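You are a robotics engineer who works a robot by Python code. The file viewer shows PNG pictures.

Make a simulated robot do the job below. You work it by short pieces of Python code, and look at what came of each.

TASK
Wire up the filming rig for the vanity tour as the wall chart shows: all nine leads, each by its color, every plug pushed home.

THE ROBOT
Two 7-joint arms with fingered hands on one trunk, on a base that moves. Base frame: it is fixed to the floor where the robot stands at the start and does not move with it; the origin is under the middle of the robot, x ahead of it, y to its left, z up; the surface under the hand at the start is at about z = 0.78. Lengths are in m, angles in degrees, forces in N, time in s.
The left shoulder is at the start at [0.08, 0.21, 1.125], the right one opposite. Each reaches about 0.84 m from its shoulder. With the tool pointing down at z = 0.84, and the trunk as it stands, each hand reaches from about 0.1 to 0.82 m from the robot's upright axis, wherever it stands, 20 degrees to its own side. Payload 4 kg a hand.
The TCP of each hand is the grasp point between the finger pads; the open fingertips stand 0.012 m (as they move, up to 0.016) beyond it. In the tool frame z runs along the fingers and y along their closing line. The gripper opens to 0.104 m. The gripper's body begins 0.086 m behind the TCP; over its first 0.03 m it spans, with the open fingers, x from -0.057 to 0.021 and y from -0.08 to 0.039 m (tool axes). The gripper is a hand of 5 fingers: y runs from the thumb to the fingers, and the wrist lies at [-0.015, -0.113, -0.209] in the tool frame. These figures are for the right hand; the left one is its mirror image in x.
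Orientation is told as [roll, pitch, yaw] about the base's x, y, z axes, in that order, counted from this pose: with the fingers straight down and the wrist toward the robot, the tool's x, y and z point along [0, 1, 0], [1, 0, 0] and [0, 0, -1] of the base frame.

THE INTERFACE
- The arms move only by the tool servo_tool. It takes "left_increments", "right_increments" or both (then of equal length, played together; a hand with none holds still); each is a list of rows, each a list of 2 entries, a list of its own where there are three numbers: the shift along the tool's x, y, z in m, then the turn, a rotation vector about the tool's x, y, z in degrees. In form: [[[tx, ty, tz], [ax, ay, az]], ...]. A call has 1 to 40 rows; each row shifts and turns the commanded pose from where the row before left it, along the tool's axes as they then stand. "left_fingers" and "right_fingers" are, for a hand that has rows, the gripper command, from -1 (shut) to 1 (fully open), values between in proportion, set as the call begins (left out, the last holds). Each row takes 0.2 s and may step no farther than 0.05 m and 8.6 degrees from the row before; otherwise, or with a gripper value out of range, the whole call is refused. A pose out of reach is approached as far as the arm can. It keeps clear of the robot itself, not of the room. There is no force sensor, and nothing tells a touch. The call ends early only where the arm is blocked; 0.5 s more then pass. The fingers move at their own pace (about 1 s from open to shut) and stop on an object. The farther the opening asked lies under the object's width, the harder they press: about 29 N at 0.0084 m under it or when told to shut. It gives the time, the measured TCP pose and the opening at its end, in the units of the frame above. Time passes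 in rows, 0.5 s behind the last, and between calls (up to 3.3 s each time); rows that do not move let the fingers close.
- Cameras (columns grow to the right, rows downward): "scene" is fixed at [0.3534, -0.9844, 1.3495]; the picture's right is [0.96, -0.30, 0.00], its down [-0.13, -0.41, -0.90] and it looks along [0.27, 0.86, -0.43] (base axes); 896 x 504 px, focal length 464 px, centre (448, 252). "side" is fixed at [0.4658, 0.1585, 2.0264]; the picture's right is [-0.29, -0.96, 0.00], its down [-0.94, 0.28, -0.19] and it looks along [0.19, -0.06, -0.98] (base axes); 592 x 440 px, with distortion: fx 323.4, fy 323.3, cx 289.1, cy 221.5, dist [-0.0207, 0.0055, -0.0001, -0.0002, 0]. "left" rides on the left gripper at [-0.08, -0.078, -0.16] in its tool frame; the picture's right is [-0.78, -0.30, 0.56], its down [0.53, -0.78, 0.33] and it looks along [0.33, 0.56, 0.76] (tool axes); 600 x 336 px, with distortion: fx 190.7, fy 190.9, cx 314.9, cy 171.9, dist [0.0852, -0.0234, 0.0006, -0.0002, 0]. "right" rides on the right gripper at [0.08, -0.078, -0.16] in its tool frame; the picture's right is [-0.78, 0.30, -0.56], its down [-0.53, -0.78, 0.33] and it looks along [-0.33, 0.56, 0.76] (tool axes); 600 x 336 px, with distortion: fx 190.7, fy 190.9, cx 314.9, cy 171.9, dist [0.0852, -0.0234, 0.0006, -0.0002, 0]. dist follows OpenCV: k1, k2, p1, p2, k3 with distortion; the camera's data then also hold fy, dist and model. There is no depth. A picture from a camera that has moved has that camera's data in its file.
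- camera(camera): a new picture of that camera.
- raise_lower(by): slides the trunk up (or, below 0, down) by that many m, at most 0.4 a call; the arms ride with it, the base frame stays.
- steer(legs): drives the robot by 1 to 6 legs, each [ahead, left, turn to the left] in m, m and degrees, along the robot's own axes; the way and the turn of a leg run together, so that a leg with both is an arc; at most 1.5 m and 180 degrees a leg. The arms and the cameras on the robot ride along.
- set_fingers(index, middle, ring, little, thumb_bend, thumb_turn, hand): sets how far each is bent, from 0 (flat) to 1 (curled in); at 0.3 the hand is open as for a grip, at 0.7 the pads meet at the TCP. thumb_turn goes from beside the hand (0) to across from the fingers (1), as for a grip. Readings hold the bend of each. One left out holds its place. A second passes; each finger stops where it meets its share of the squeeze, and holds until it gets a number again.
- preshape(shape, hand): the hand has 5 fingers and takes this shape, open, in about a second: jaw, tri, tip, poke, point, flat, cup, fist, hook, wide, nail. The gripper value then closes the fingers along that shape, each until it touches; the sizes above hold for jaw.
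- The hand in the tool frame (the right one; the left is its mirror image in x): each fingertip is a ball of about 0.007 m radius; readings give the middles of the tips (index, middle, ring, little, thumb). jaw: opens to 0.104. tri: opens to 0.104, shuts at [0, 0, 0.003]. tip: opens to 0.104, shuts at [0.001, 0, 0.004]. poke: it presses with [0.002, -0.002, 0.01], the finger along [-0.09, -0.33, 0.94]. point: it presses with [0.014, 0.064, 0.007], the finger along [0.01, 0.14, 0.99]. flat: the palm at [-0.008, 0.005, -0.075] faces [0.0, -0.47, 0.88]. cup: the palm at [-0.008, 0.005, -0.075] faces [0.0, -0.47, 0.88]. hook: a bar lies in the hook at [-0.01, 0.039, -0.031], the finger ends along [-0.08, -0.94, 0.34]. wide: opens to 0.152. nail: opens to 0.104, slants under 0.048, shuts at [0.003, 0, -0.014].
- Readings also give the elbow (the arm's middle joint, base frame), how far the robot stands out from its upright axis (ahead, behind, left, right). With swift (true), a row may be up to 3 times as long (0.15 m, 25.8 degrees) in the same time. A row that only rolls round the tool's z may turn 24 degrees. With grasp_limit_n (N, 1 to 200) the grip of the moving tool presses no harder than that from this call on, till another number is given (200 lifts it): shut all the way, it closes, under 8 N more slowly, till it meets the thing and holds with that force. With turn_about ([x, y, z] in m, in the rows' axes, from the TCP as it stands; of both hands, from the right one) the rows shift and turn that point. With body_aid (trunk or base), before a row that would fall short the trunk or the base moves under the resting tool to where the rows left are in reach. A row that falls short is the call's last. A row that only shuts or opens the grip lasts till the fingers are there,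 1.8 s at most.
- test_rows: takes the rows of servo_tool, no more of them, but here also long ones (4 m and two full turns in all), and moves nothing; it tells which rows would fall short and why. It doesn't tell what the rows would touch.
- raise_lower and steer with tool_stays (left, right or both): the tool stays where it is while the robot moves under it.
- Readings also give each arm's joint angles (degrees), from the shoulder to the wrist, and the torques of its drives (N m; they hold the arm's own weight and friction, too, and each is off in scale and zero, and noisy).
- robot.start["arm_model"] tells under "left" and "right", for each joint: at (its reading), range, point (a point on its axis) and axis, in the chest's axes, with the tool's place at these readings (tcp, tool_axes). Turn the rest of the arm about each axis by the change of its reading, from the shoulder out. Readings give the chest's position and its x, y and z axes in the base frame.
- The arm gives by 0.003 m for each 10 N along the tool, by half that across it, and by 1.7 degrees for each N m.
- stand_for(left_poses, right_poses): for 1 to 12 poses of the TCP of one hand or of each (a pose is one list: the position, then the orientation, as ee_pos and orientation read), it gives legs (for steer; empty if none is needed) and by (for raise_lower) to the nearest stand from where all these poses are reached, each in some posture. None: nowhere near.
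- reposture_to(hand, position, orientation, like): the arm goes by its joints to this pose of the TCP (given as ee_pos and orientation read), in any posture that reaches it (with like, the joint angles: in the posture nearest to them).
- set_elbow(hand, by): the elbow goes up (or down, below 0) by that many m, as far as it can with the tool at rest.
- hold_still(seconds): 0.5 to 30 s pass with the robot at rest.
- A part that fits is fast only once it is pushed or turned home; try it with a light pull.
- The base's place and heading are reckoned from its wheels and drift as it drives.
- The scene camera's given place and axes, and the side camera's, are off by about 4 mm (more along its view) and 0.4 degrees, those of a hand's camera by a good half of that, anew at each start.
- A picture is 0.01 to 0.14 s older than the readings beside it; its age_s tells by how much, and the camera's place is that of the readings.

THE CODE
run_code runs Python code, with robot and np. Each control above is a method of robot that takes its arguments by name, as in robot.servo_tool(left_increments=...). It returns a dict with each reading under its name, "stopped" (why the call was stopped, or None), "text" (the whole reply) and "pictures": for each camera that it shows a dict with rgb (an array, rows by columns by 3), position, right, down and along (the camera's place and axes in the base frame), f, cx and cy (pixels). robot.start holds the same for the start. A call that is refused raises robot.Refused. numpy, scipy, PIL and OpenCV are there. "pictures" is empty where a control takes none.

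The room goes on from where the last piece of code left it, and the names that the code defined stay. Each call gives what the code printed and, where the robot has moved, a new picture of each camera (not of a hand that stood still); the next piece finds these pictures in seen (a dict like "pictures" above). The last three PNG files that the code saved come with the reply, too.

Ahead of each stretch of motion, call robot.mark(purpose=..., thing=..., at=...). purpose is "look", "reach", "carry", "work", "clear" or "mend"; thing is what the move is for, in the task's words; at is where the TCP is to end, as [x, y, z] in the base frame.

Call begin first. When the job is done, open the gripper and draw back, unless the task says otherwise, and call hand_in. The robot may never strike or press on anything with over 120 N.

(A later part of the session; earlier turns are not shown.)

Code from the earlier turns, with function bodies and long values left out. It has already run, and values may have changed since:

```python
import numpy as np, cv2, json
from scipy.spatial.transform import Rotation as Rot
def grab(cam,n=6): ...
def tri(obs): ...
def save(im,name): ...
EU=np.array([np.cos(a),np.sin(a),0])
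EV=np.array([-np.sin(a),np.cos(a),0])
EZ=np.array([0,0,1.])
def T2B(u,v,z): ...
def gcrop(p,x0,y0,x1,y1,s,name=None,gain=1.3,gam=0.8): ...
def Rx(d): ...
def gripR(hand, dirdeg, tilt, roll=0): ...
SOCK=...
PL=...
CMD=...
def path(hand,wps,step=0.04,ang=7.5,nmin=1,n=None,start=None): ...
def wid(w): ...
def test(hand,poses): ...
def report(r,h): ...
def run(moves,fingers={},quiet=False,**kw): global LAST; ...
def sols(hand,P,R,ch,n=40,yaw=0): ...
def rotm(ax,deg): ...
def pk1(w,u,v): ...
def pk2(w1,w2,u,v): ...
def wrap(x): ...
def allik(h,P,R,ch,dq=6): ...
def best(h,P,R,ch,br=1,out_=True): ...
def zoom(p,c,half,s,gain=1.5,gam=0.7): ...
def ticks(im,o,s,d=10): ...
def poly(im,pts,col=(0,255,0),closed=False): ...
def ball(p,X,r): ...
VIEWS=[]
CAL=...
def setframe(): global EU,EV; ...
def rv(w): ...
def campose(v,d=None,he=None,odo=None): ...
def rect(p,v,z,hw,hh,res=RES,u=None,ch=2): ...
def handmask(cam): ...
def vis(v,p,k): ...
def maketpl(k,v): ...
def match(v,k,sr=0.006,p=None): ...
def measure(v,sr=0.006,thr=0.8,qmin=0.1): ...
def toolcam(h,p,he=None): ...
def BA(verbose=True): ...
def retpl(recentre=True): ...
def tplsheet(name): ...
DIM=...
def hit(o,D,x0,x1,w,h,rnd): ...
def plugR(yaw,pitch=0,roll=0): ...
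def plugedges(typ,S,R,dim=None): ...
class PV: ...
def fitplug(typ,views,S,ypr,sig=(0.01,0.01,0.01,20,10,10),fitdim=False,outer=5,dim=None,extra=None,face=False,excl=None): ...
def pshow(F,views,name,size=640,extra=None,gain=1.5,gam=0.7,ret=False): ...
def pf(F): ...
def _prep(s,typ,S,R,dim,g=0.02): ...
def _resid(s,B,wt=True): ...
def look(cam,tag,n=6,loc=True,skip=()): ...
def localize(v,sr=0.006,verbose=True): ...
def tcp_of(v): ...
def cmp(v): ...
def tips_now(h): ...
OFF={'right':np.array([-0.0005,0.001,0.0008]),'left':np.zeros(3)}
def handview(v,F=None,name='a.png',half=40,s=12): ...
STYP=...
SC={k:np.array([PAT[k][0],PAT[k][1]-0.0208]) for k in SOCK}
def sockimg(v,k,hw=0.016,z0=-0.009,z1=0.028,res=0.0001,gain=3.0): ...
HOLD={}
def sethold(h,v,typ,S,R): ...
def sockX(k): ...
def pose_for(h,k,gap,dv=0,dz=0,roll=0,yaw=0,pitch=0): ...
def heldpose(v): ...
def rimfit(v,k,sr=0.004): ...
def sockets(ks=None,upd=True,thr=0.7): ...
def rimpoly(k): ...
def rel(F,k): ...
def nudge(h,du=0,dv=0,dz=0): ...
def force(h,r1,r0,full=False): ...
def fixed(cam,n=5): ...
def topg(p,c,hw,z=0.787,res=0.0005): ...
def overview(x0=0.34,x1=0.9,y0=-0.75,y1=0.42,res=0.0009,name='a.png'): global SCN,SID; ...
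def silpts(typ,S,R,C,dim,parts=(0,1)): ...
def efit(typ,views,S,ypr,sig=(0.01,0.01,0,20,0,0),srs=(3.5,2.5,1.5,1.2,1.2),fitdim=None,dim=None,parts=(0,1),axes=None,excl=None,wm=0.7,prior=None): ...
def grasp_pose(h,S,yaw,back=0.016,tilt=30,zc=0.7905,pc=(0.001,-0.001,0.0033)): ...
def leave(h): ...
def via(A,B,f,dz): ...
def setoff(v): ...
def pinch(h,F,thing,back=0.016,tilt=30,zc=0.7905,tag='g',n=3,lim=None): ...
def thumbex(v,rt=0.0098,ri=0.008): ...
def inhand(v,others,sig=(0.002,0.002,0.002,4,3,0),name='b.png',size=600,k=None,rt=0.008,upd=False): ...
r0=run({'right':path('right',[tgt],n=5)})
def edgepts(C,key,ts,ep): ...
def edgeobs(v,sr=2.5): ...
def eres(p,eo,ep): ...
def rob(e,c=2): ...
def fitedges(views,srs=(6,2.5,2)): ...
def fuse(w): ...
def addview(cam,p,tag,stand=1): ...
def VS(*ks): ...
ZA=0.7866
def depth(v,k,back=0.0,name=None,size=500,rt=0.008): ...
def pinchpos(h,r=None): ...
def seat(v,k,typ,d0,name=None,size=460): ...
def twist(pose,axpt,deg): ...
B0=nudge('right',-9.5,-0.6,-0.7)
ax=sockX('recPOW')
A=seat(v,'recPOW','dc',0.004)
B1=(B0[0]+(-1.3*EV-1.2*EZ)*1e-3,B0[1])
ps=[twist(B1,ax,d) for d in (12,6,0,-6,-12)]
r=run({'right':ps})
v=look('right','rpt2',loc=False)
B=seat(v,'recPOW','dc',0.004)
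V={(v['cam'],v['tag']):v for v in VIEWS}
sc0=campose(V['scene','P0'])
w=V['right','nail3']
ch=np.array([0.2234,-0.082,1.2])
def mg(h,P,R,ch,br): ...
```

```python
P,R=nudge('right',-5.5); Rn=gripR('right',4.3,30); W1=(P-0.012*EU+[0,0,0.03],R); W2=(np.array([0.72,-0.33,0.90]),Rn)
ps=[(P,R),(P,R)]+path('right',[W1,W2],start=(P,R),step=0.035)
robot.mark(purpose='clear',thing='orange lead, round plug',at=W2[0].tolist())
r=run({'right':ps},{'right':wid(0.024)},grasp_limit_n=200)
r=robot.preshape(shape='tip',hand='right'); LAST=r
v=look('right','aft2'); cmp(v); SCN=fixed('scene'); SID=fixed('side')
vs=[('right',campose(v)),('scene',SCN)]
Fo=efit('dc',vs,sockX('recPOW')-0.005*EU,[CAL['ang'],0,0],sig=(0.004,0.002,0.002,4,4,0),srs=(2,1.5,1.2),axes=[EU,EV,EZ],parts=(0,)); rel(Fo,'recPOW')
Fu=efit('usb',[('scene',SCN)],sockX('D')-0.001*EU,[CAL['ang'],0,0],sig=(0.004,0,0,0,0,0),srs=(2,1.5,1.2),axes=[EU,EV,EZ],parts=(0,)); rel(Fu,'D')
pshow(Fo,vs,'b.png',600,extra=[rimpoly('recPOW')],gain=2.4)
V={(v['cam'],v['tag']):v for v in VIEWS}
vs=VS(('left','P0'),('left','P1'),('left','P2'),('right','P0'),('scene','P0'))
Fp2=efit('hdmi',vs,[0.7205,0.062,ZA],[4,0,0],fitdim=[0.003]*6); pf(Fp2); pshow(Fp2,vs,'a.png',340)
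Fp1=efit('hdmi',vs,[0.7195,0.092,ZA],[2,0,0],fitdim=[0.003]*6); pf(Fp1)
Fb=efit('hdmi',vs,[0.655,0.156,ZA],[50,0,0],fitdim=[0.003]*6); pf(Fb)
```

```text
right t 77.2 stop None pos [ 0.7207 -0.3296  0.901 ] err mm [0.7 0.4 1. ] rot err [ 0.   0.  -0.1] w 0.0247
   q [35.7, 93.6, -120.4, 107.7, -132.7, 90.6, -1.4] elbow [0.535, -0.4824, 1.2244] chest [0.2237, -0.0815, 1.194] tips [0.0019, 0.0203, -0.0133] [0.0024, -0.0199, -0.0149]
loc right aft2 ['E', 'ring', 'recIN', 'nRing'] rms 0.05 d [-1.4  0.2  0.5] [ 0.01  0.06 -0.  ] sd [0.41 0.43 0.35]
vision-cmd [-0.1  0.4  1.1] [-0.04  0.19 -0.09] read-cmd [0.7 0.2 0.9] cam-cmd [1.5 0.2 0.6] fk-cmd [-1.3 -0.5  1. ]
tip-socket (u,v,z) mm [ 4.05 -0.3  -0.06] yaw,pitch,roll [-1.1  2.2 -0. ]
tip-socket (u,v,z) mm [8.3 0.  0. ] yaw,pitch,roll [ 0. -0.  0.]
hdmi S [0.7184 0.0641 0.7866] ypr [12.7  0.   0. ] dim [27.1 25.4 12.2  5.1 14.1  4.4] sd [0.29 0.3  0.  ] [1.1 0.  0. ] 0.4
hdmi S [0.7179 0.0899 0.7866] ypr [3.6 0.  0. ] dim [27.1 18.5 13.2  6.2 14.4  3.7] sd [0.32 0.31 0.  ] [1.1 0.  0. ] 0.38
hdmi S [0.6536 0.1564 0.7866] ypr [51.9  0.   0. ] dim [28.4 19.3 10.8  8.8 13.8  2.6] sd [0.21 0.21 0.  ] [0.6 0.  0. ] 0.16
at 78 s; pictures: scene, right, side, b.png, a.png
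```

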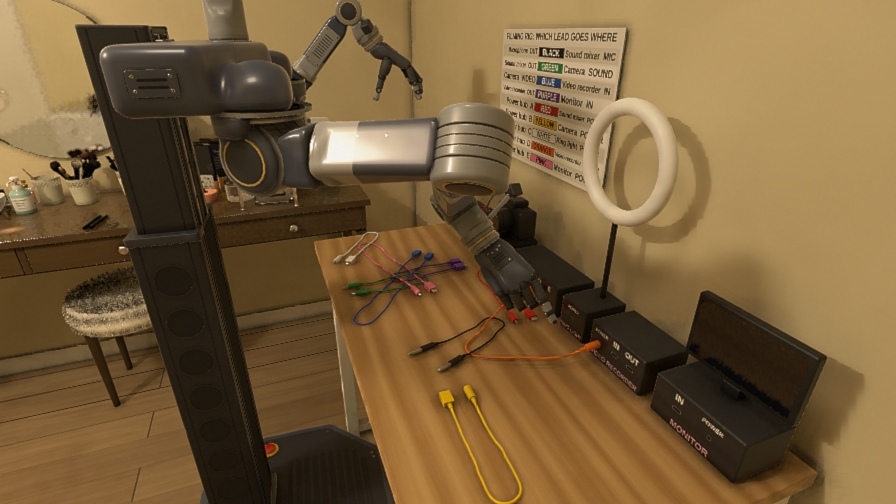

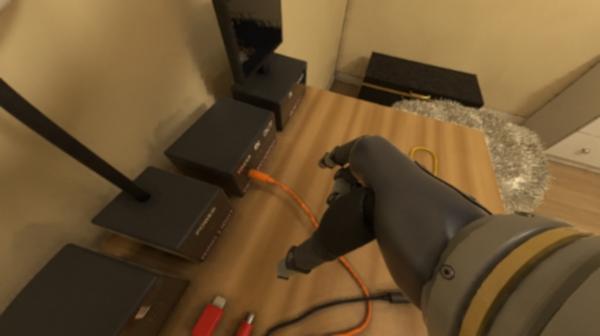

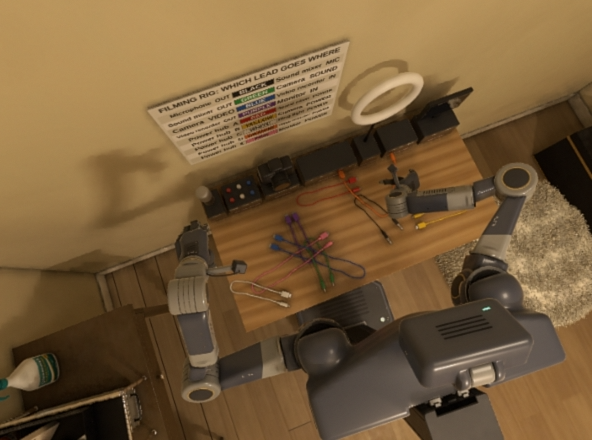

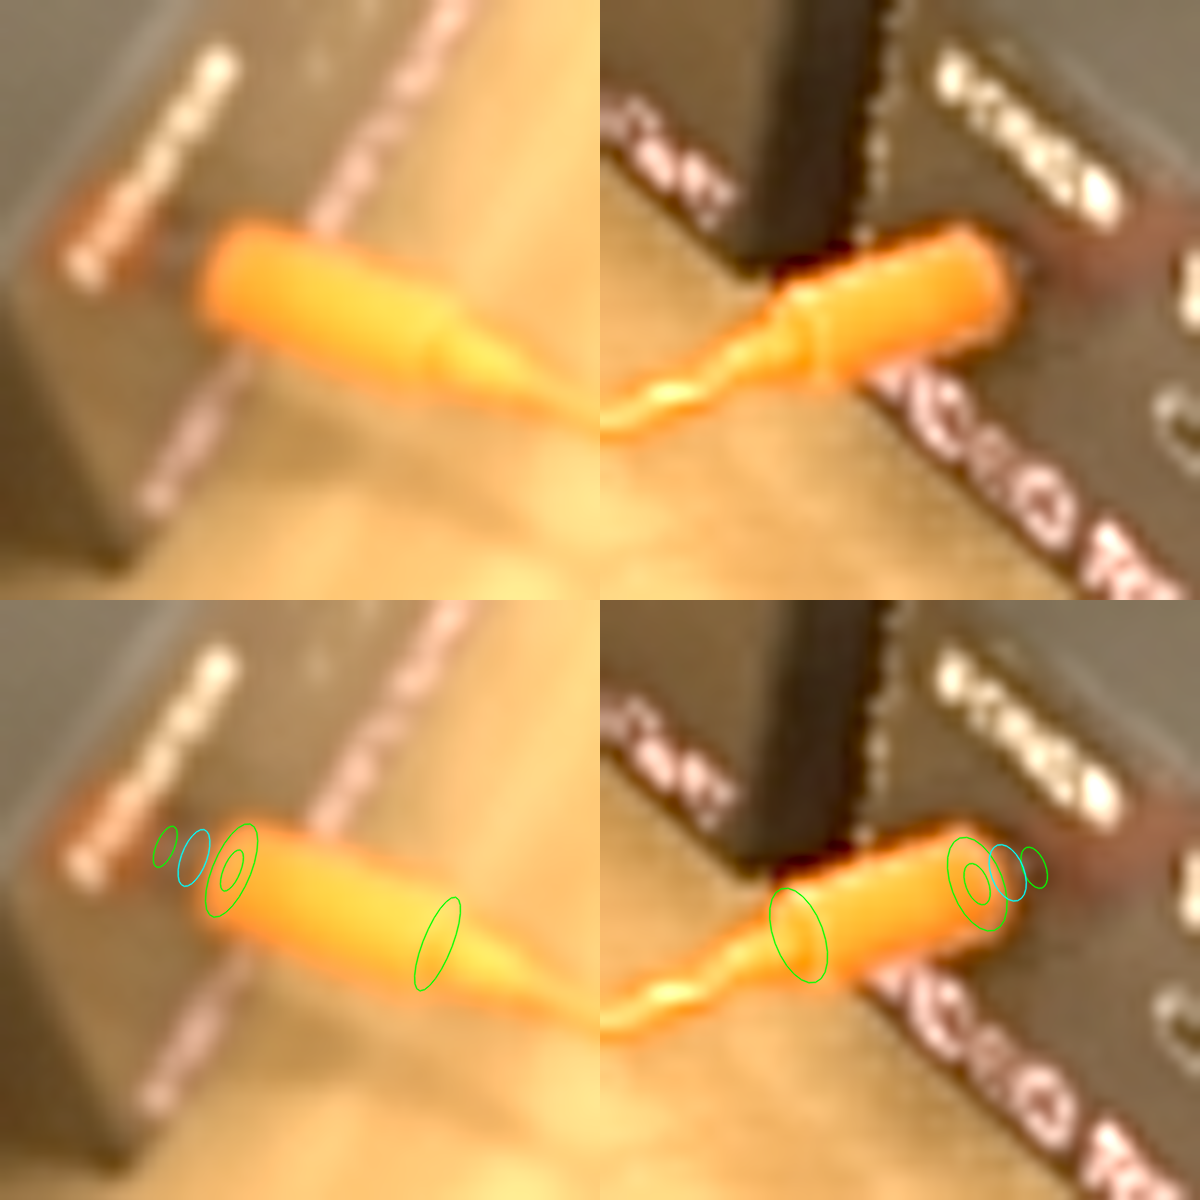

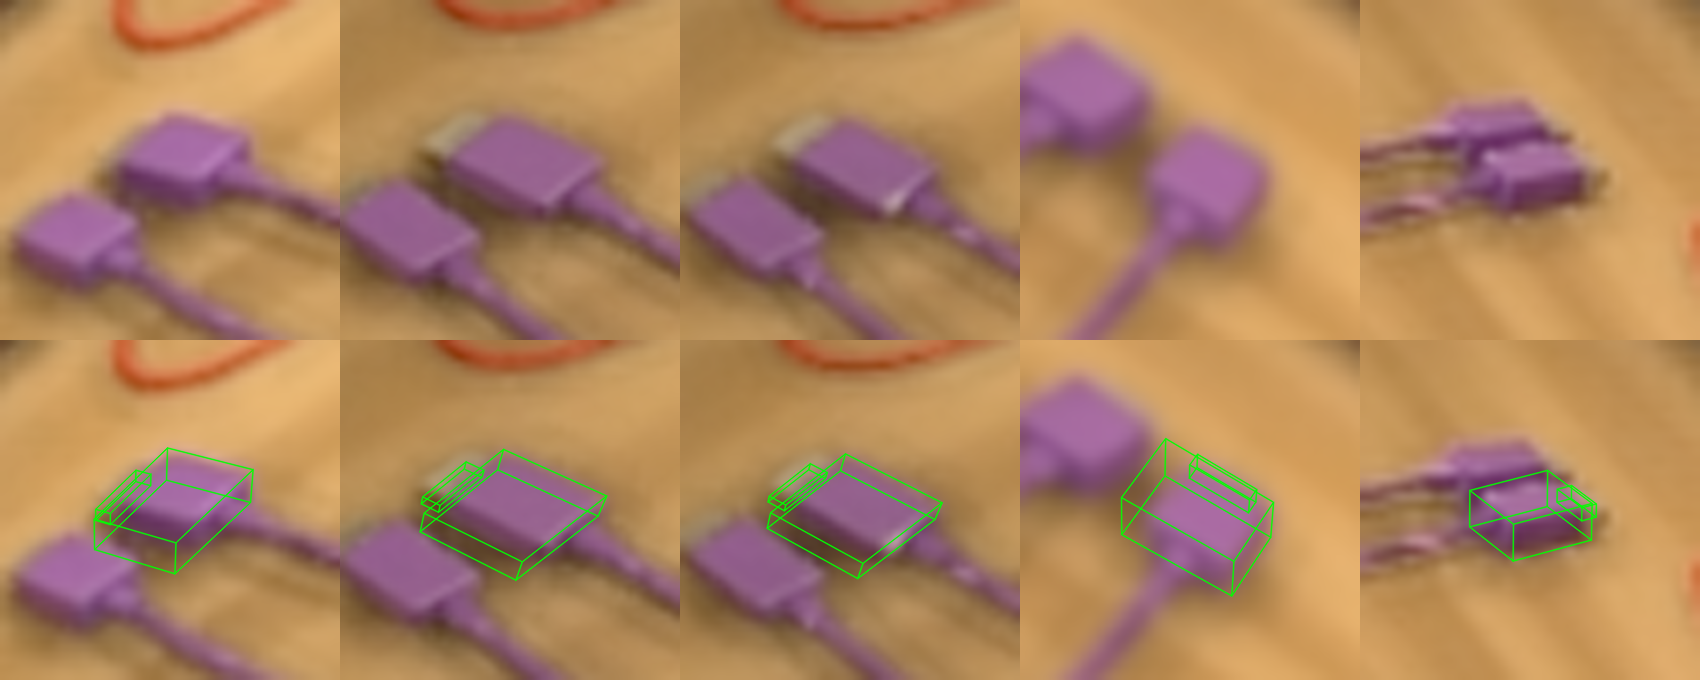

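```python
DIM['hdmi']=[0.028,0.0195,0.011,0.0088,0.014,0.004]
OFF['right']=np.array([0,0,0.0005])
G=grasp_pose('right',[0.719,0.062,ZA],8,zc=0.7885); hov=(G[0]+[0,-0.006,0.028],G[1])
A0=CMD['right']; ps=path('right',[via(A0,hov,0.6,0.04),hov],step=0.042)
print(len(ps),test('right',ps+[(G[0]+[0,0.007,0.01],G[1]),G])[:400])
```

```text
11 every row is in reach
right fingertips at the last pose, as now bent (base frame): [[0.711, 0.0, 0.789], [0.669, 0.058, 0.827], [0.651, 0.059, 0.826], [0.638, 0.058, 0.826], [0.693, 0.116, 0.789]]
at 78 s; pictures: scene, side
```

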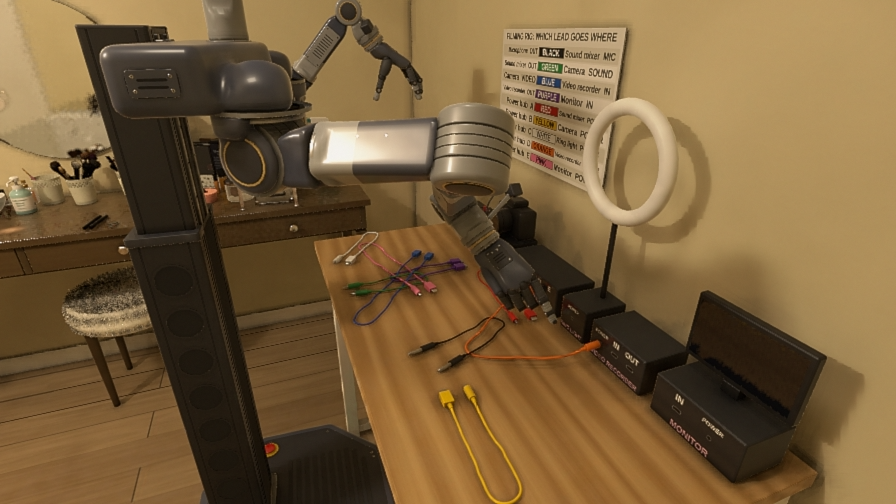

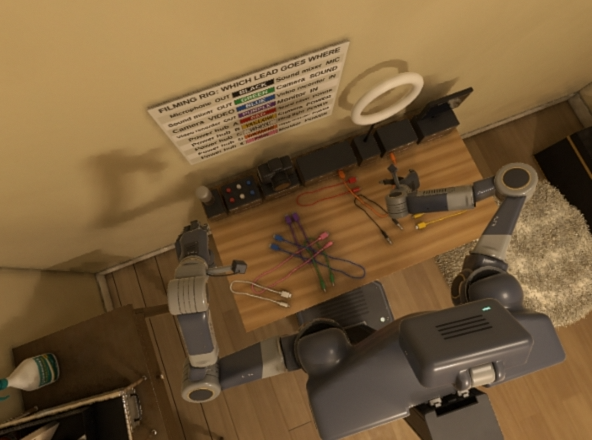

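```python
robot.mark(purpose='reach',thing='purple lead, first plug',at=G[0].tolist())
r=run({'right':ps},{'right':wid(0.040)})
v=look('right','hov3'); cmp(v); SCN=fixed('scene'); vl=look('left','hov3')
vs=[('right',campose(v))]+VS(('left','P1'),('left','P2'))
Fp2=efit('hdmi',vs,[0.719,0.061,ZA],[8,0,0],srs=(2.5,1.5,1.2),excl={'right':thumbex(v)}); pf(Fp2); pshow(Fp2,vs,'a.png',460)
Fp1=efit('hdmi',vs,[0.718,0.0905,ZA],[3,0,0],srs=(2.5,1.5,1.2),excl={'right':thumbex(v)}); pf(Fp1); pshow(Fp1,vs,'b.png',460)
```

```text
right t 80.8 stop None pos [0.6994 0.0522 0.8173] err mm [-1.4 -0.2 -1.1] rot err [ 0.09  0.11 -0.1 ] w 0.0392
   q [-39.4, 75.3, -113.2, 39.4, -116.1, 95.5, -1.2] elbow [0.5389, -0.1195, 1.1277] chest [0.2235, -0.0781, 1.1962] tips [0.0004, 0.0267, 0.0047] [-0.0002, -0.0283, 0.0028]
loc right hov3 ['camSND', 'camPOW', 'camVID', 'A', 'B', 'C', 'nCam'] rms 0.19 d [-0.2  0.2  0.1] [-0.04  0.05 -0.05] sd [0.34 0.27 0.34]
vision-cmd [-0.7  0.2 -0.4] [ 0.02  0.22 -0.17] read-cmd [-1.4 -0.2 -1.1] cam-cmd [-0.2  0.2 -0.5] fk-cmd [-2.   1.3  1. ]
loc left hov3 ['mic', 'mixMIC', 'mixOUT', 'mixPOW', 'camSND', 'camPOW', 'camVID', 'A', 'B'] rms 0.12 d [ 1.2  0.1 -1. ] [ 0.06 -0.05 -0.  ] sd [0.67 0.65 0.57]
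hdmi S [0.7192 0.0608 0.7866] ypr [11.1  0.   0. ] dim [28.  19.5 11.   8.8 14.   4. ] sd [0.15 0.2  0.  ] [0.8 0.  0. ] 0.28
hdmi S [0.7183 0.0909 0.7866] ypr [5.5 0.  0. ] dim [28.  19.5 11.   8.8 14.   4. ] sd [0.21 0.22 0.  ] [0.9 0.  0. ] 0.44
at 81 s; pictures: scene, right, side, a.png, b.png
```

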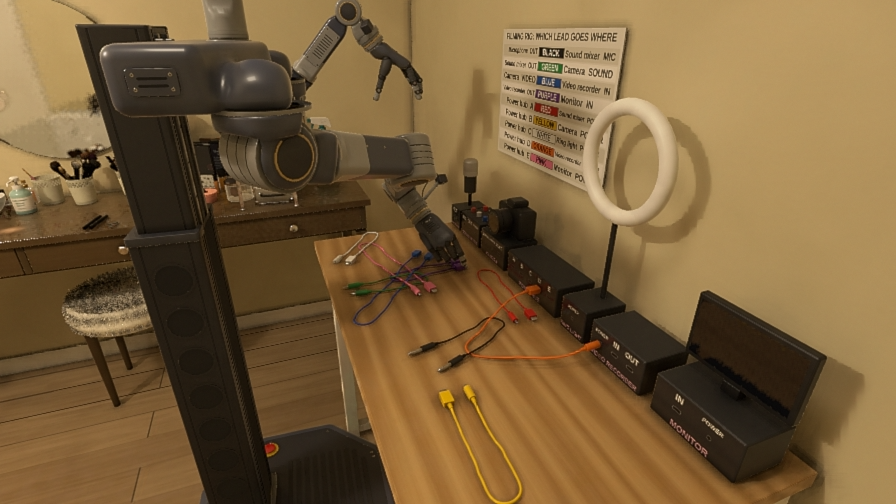

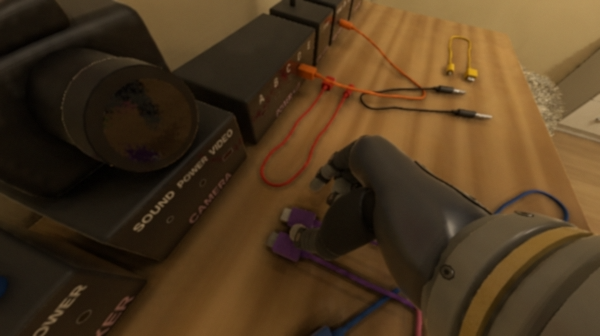

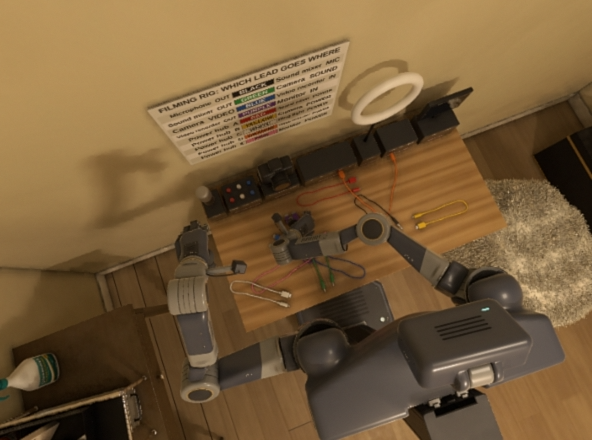

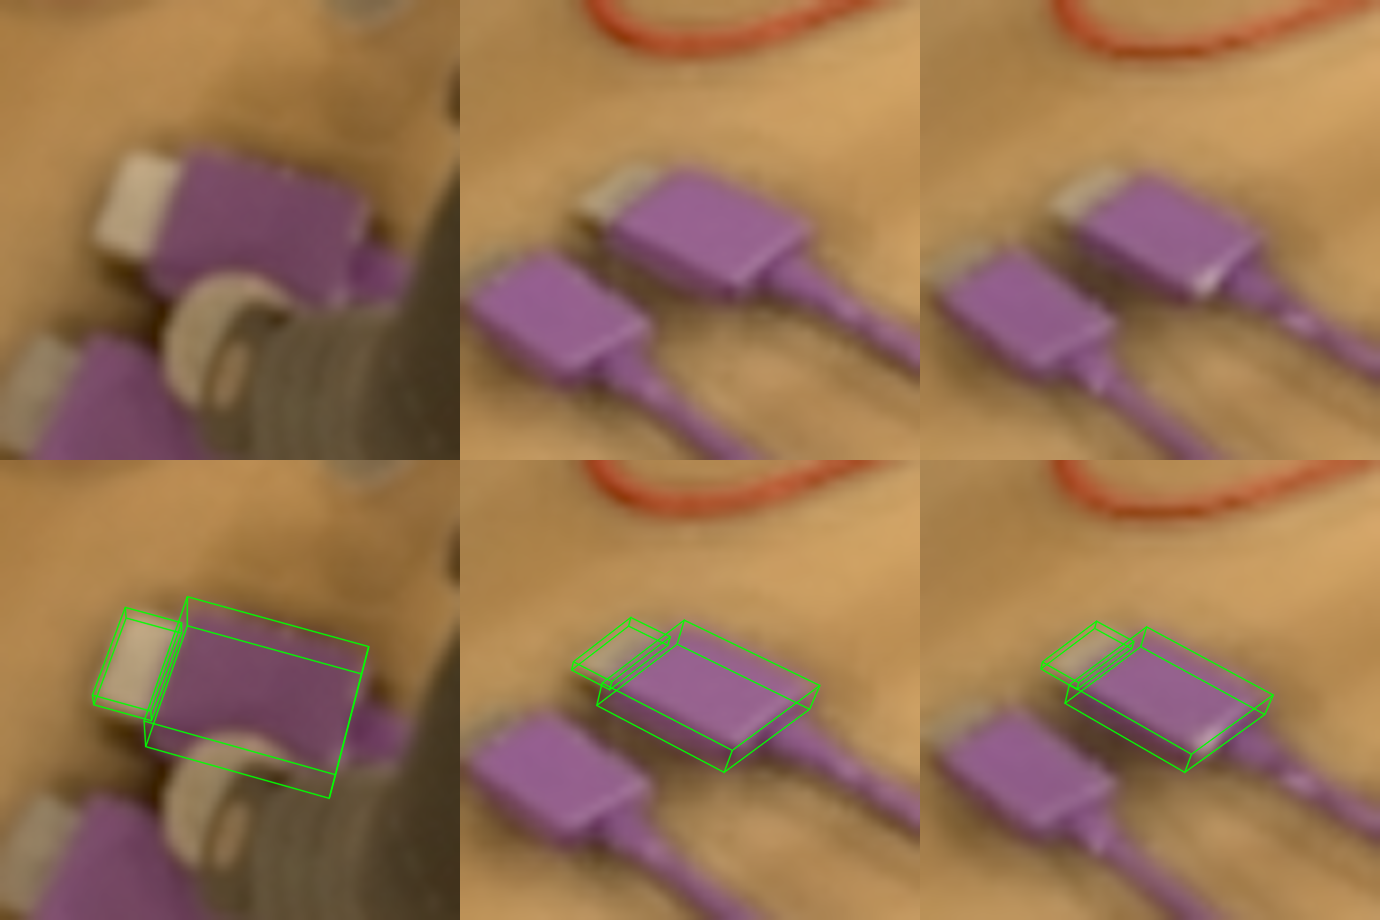

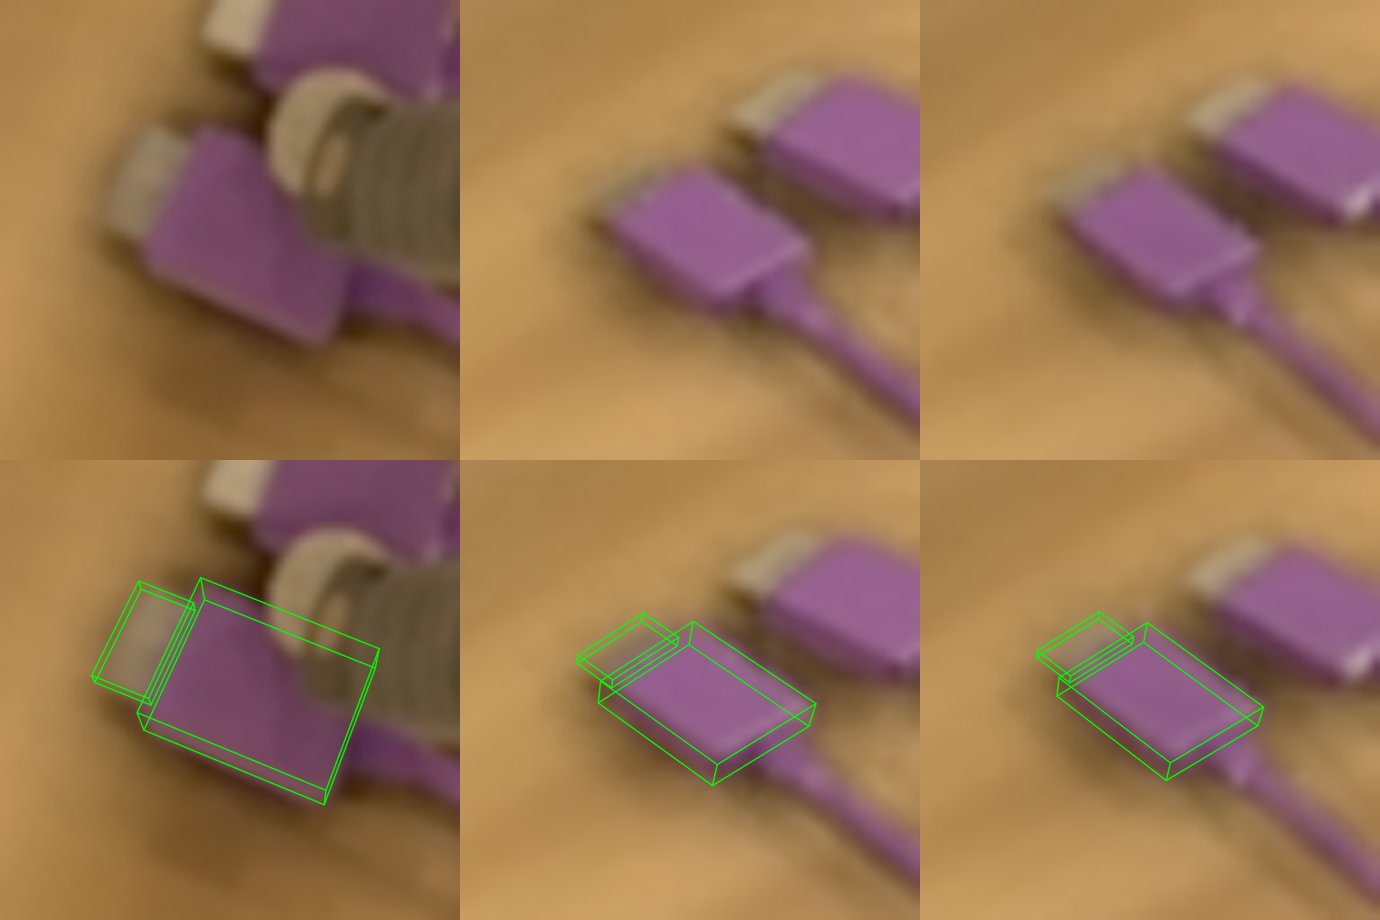

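```python
setoff(v)
G=grasp_pose('right',Fp2['S'],10.5,zc=0.7892,pc=(0.0005,-0.001,0.0036)); lat=plugR(10.5)[:,1]
def gl(l,dz): return (G[0]+lat*(l-0.0273)+[0,0,dz],G[1])
ps=[gl(0.0175,0.021),gl(0.0168,0.012),gl(0.0168,0.0078),gl(0.022,0.0072),gl(0.029,0.0072),gl(0.035,0.0072),gl(0.031,0.004),gl(0.0273,0)]
print(test('right',ps)[:100]); r0=LAST
r=run({'right':ps}); force('right',r,r0)
v=look('right','down3'); cmp(v)
F=efit('hdmi',[('right',campose(v))],Fp2['S'],[10.5,0,0],srs=(2.5,1.5,1.2),excl={'right':thumbex(v)}); pf(F); handview(v,F,'a.png',half=55,s=7)
```

```text
every row is in reach
right fingertips at the last pose, as now bent (base frame): [[0.709, 0.03, 0.
right t 82.9 stop None pos [0.7029 0.0585 0.7922] err mm [ 0.7  2.2 -0.2] rot err [ 0.02 -0.1   0.1 ] w 0.0392
   q [-41.4, 72.4, -114.4, 35.7, -117.4, 91.6, -2.7] elbow [0.5304, -0.1167, 1.115] chest [0.2234, -0.0782, 1.1962] tips [0.0004, 0.0267, 0.0047] [-0.0002, -0.0283, 0.0028]
hand pushes (u,v,z) N [-0.1 -1.  -1.3] resid [-0.05 -0.51 -0.59  0.69 -0.09 -0.01  0.08]
loc right down3 ['camPOW', 'camVID', 'A', 'B', 'C', 'nCam'] rms 0.18 d [-0.1 -1.1  0.6] [-0.08  0.02 -0.04] sd [0.37 0.24 0.37]
vision-cmd [0.  1.3 0.9] [-0.05 -0.05 -0.03] read-cmd [ 0.7  2.2 -0.2] cam-cmd [0.2 2.6 0.2] fk-cmd [-2.4  2.5  1.9]
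hdmi S [0.719  0.0609 0.7866] ypr [9.7 0.  0. ] dim [28.  19.5 11.   8.8 14.   4. ] sd [0.16 0.21 0.  ] [0.9 0.  0. ] 0.34
at 83 s; pictures: scene, right, side, a.png
```

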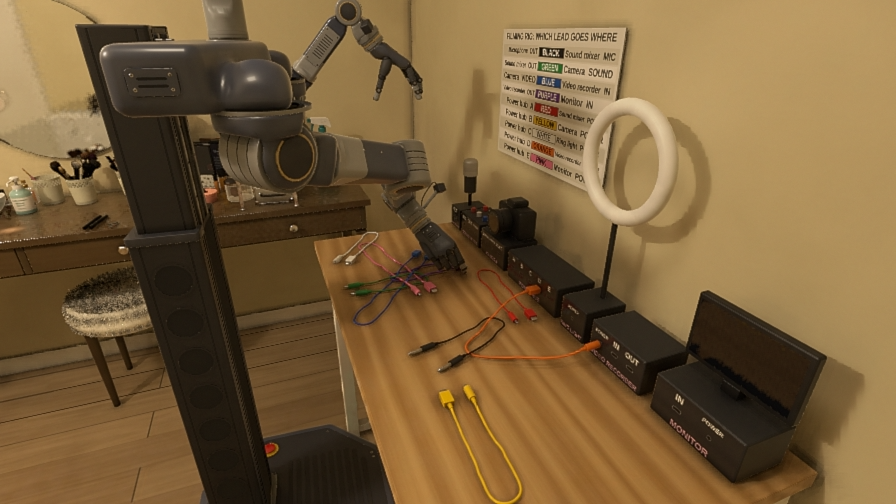

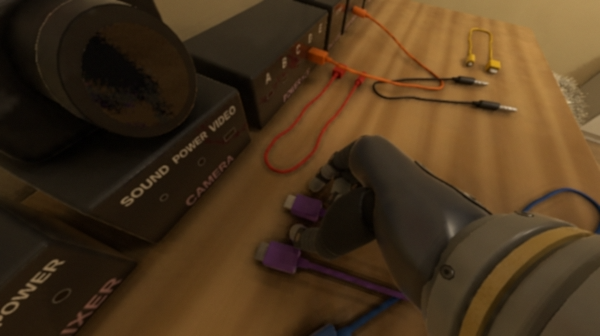

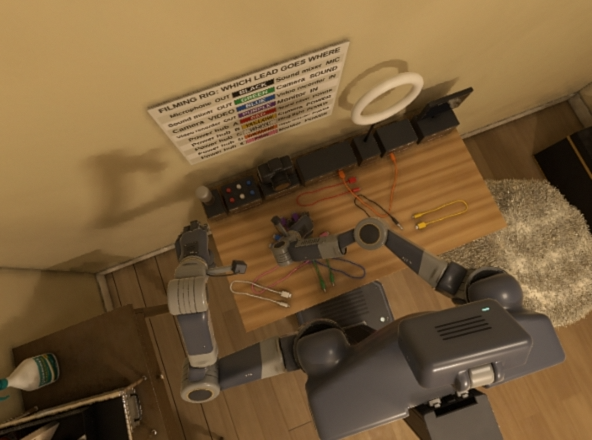

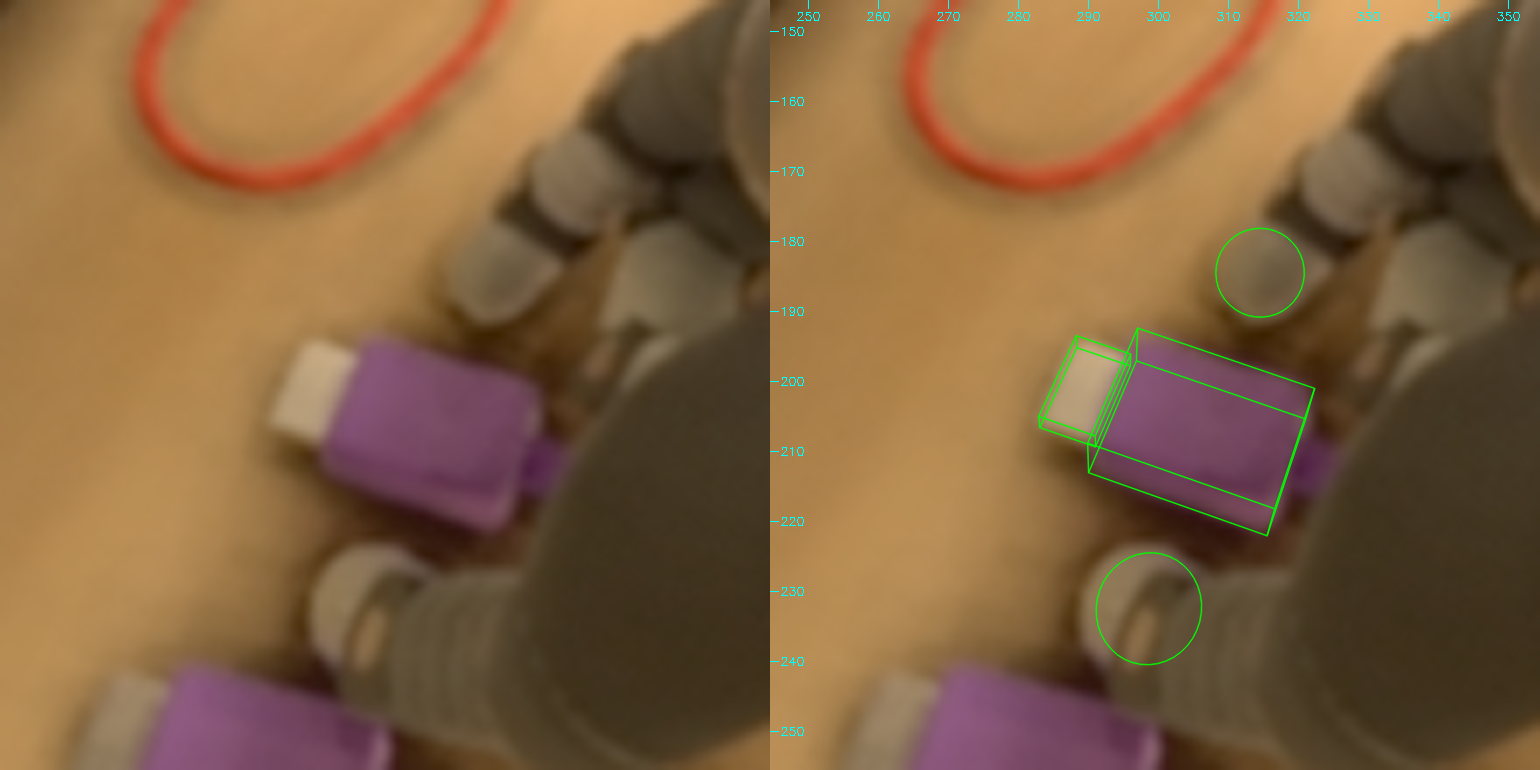

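```python
P,R=CMD['right']; T=(P-lat*0.001,R)
r=run({'right':[T]*3},{'right':-1})
v=look('right','grip3'); cmp(v)
F=efit('hdmi',[('right',campose(v))],F['S'],[10,0,0],srs=(2.5,1.5,1.2),excl={'right':thumbex(v)}); pf(F); handview(v,F,'a.png',half=35,s=10)
sethold('right',v,'hdmi',F['S'],F['R']); print(HOLD['right']['S'])
P,R=CMD['right']
W=[(P+[0.003,-0.005,0.06],R),(np.array([0.70,0.0,1.05]),gripR('right',30,50)),(np.array([0.68,-0.05,1.26]),gripR('right',45,75))]
ps=path('right',W,step=0.035); print(len(ps),test('right',ps)[:300])
ps2=path('right',[(np.array([0.655,-0.60,1.26]),gripR('right',40,75))],start=ps[-1],step=0.045); print(len(ps2),test('right',ps+ps2)[:300])
```

```text
right t 84.0 stop None pos [0.7015 0.0551 0.792 ] err mm [-0.8 -0.2 -0.4] rot err [ 0.02 -0.1   0.1 ] w 0.0081
   q [-41.0, 72.5, -114.5, 36.3, -117.4, 91.7, -2.4] elbow [0.5314, -0.117, 1.1145] chest [0.2232, -0.0782, 1.1962] tips [0.0004, 0.0137, 0.0041] [0.0009, -0.0167, 0.004]
loc right grip3 ['camSND', 'camPOW', 'camVID', 'A', 'B', 'nCam'] rms 0.17 d [0.3 0.4 1.2] [-0.04  0.01 -0.09] sd [0.33 0.25 0.32]
vision-cmd [-0.1  0.4  1.1] [-0.07 -0.08 -0.1 ] read-cmd [-0.8 -0.2 -0.4] cam-cmd [-0.3  0.2 -0.2] fk-cmd [-2.7  1.8  2.2]
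hdmi S [0.7198 0.061  0.7866] ypr [13.5  0.   0. ] dim [28.  19.5 11.   8.8 14.   4. ] sd [0.21 0.29 0.  ] [1.5 0.  0. ] 0.24
[ 0.0123 -0.002   0.0151]
15 every row is in reach
right fingertips at the last pose, as now bent (base frame): [[0.691, -0.055, 1.26], [0.637, -0.088, 1.266], [0.627, -0.094, 1.253], [0.62, -0.099, 1.243], [0.67, -0.036, 1.26]]
14 every row is in reach
right fingertips at the last pose, as now bent (base frame): [[0.666, -0.606, 1.26], [0.609, -0.634, 1.266], [0.599, -0.639, 1.253], [0.591, -0.644, 1.244], [0.647, -0.585, 1.261]]
at 85 s; pictures: scene, right, side, a.png
```

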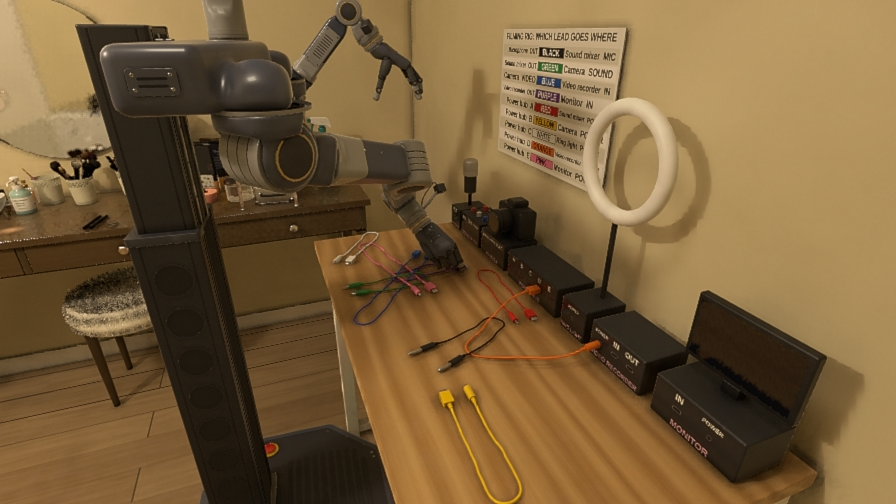

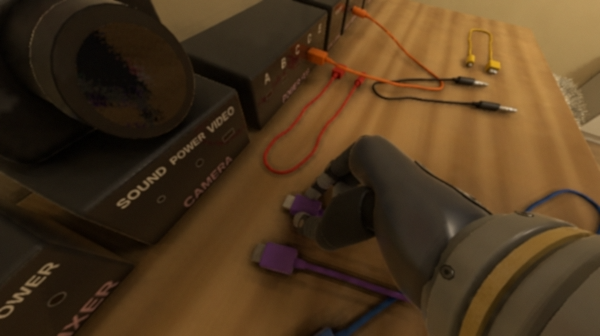

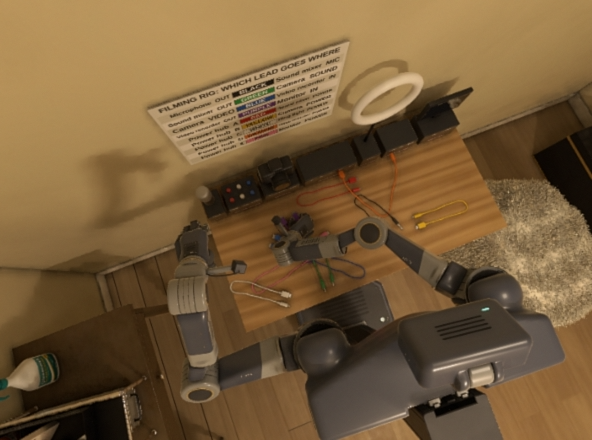

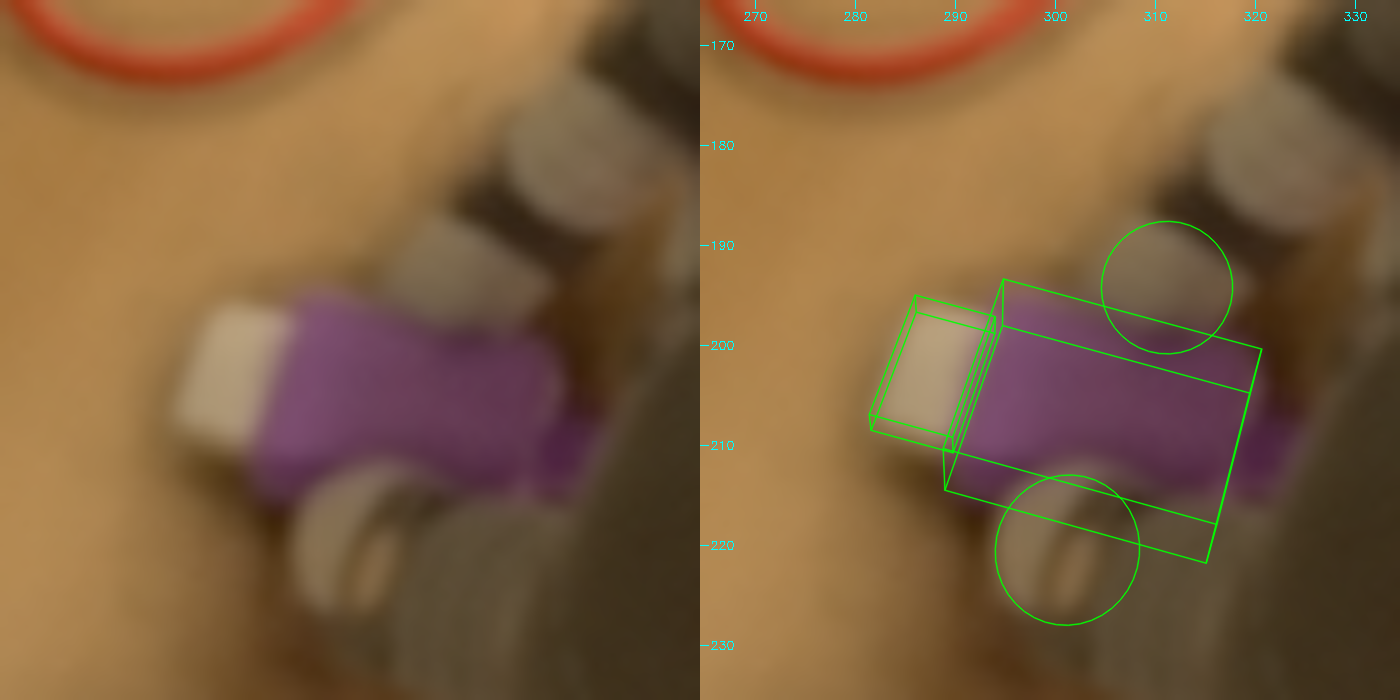

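```python
robot.mark(purpose='carry',thing='purple lead to video recorder OUT',at=W[-1][0].tolist())
r=run({'right':path('right',W[:2],step=0.035)})
SCN=fixed('scene',3); gcrop(SCN,320,140,520,340,6,'a.png',gain=1.4)
```

```text
right t 88.1 stop None pos [0.7    0.0007 1.0502] err mm [0.  0.7 0.2] rot err [-0.26 -0.15 -0.1 ] w 0.0112
   q [-12.2, 106.3, -109.9, 98.7, -125.6, 102.4, 7.4] elbow [0.5871, -0.2499, 1.2895] chest [0.2233, -0.0802, 1.1963] tips [0.001, 0.012, 0.0042] [0.002, -0.015, 0.003]
at 89 s; pictures: scene, right, side, a.png
```

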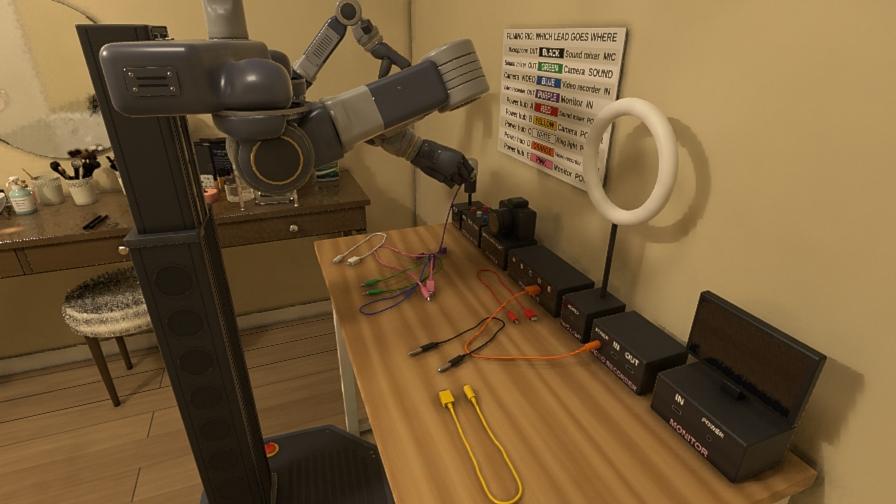

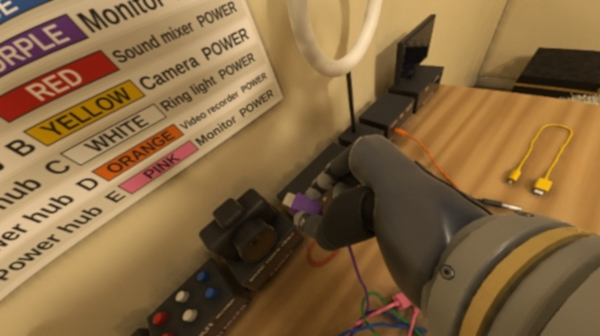

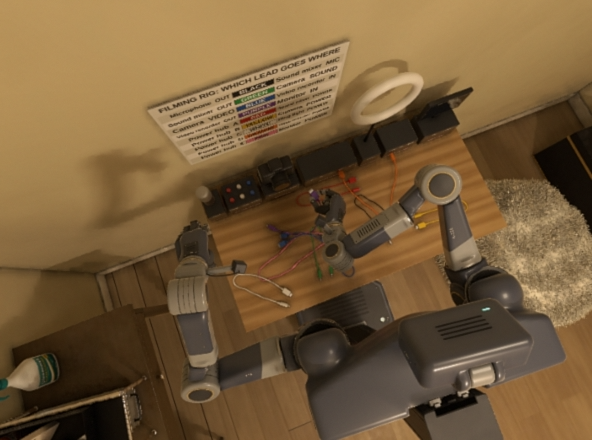

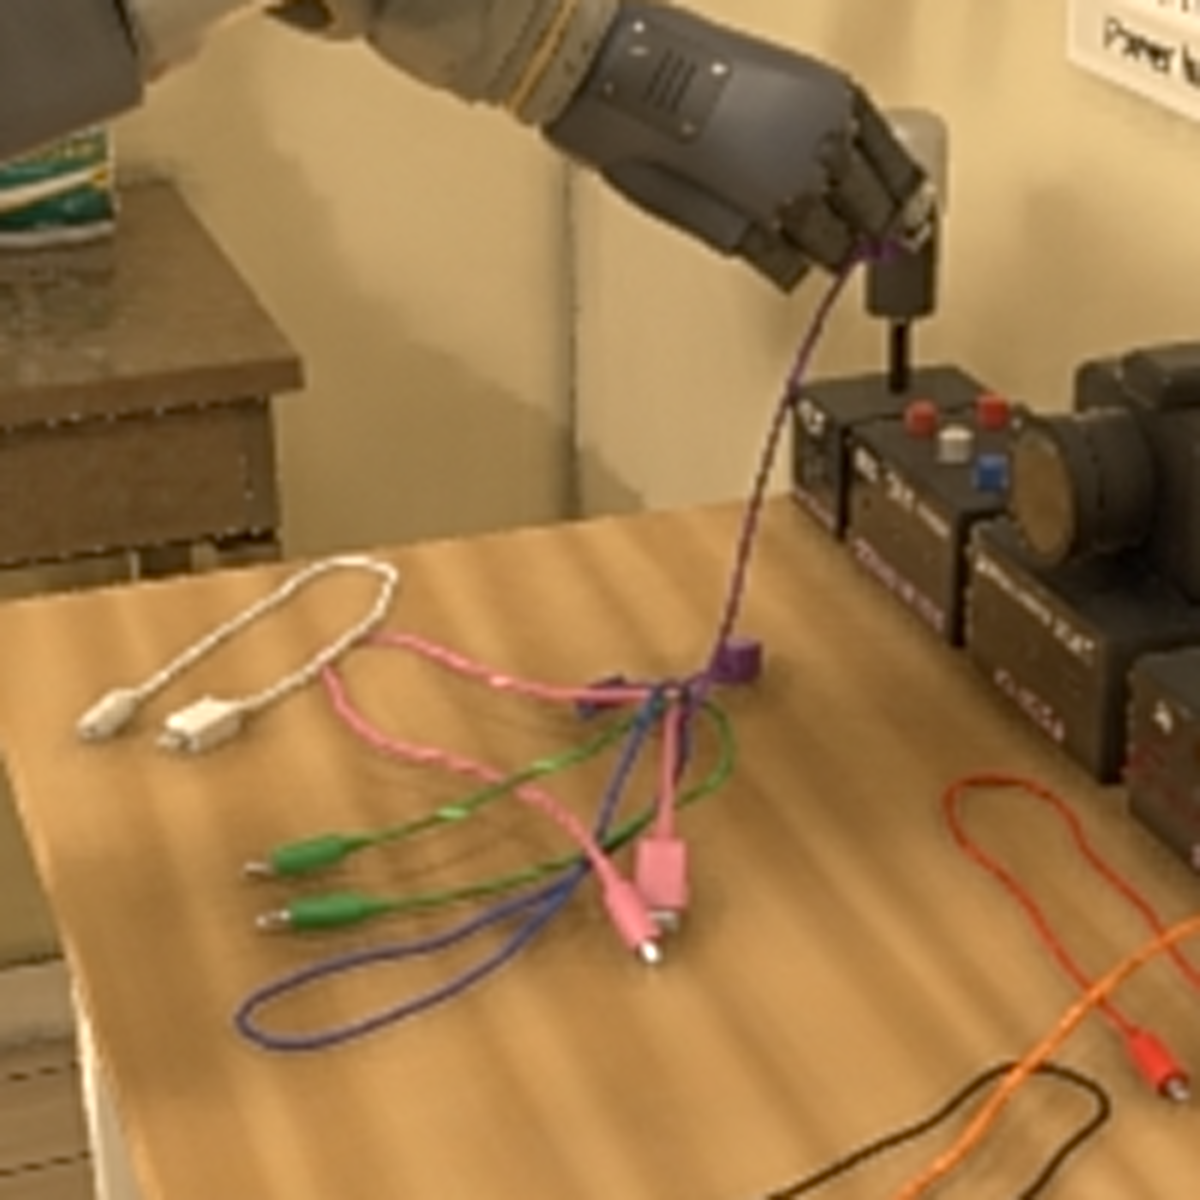

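```python
pl=grab('left',5); pr=grab('right',5); SID=fixed('side')
gcrop(pl,420,110,600,336,6,'a.png',gain=1.5)
gcrop(pr,270,170,470,336,6,'b.png',gain=1.7)
gcrop(SID,225,190,375,320,8,'c.png',gain=1.4)
```

```text
at 89 s; pictures: a.png, b.png, c.png
```

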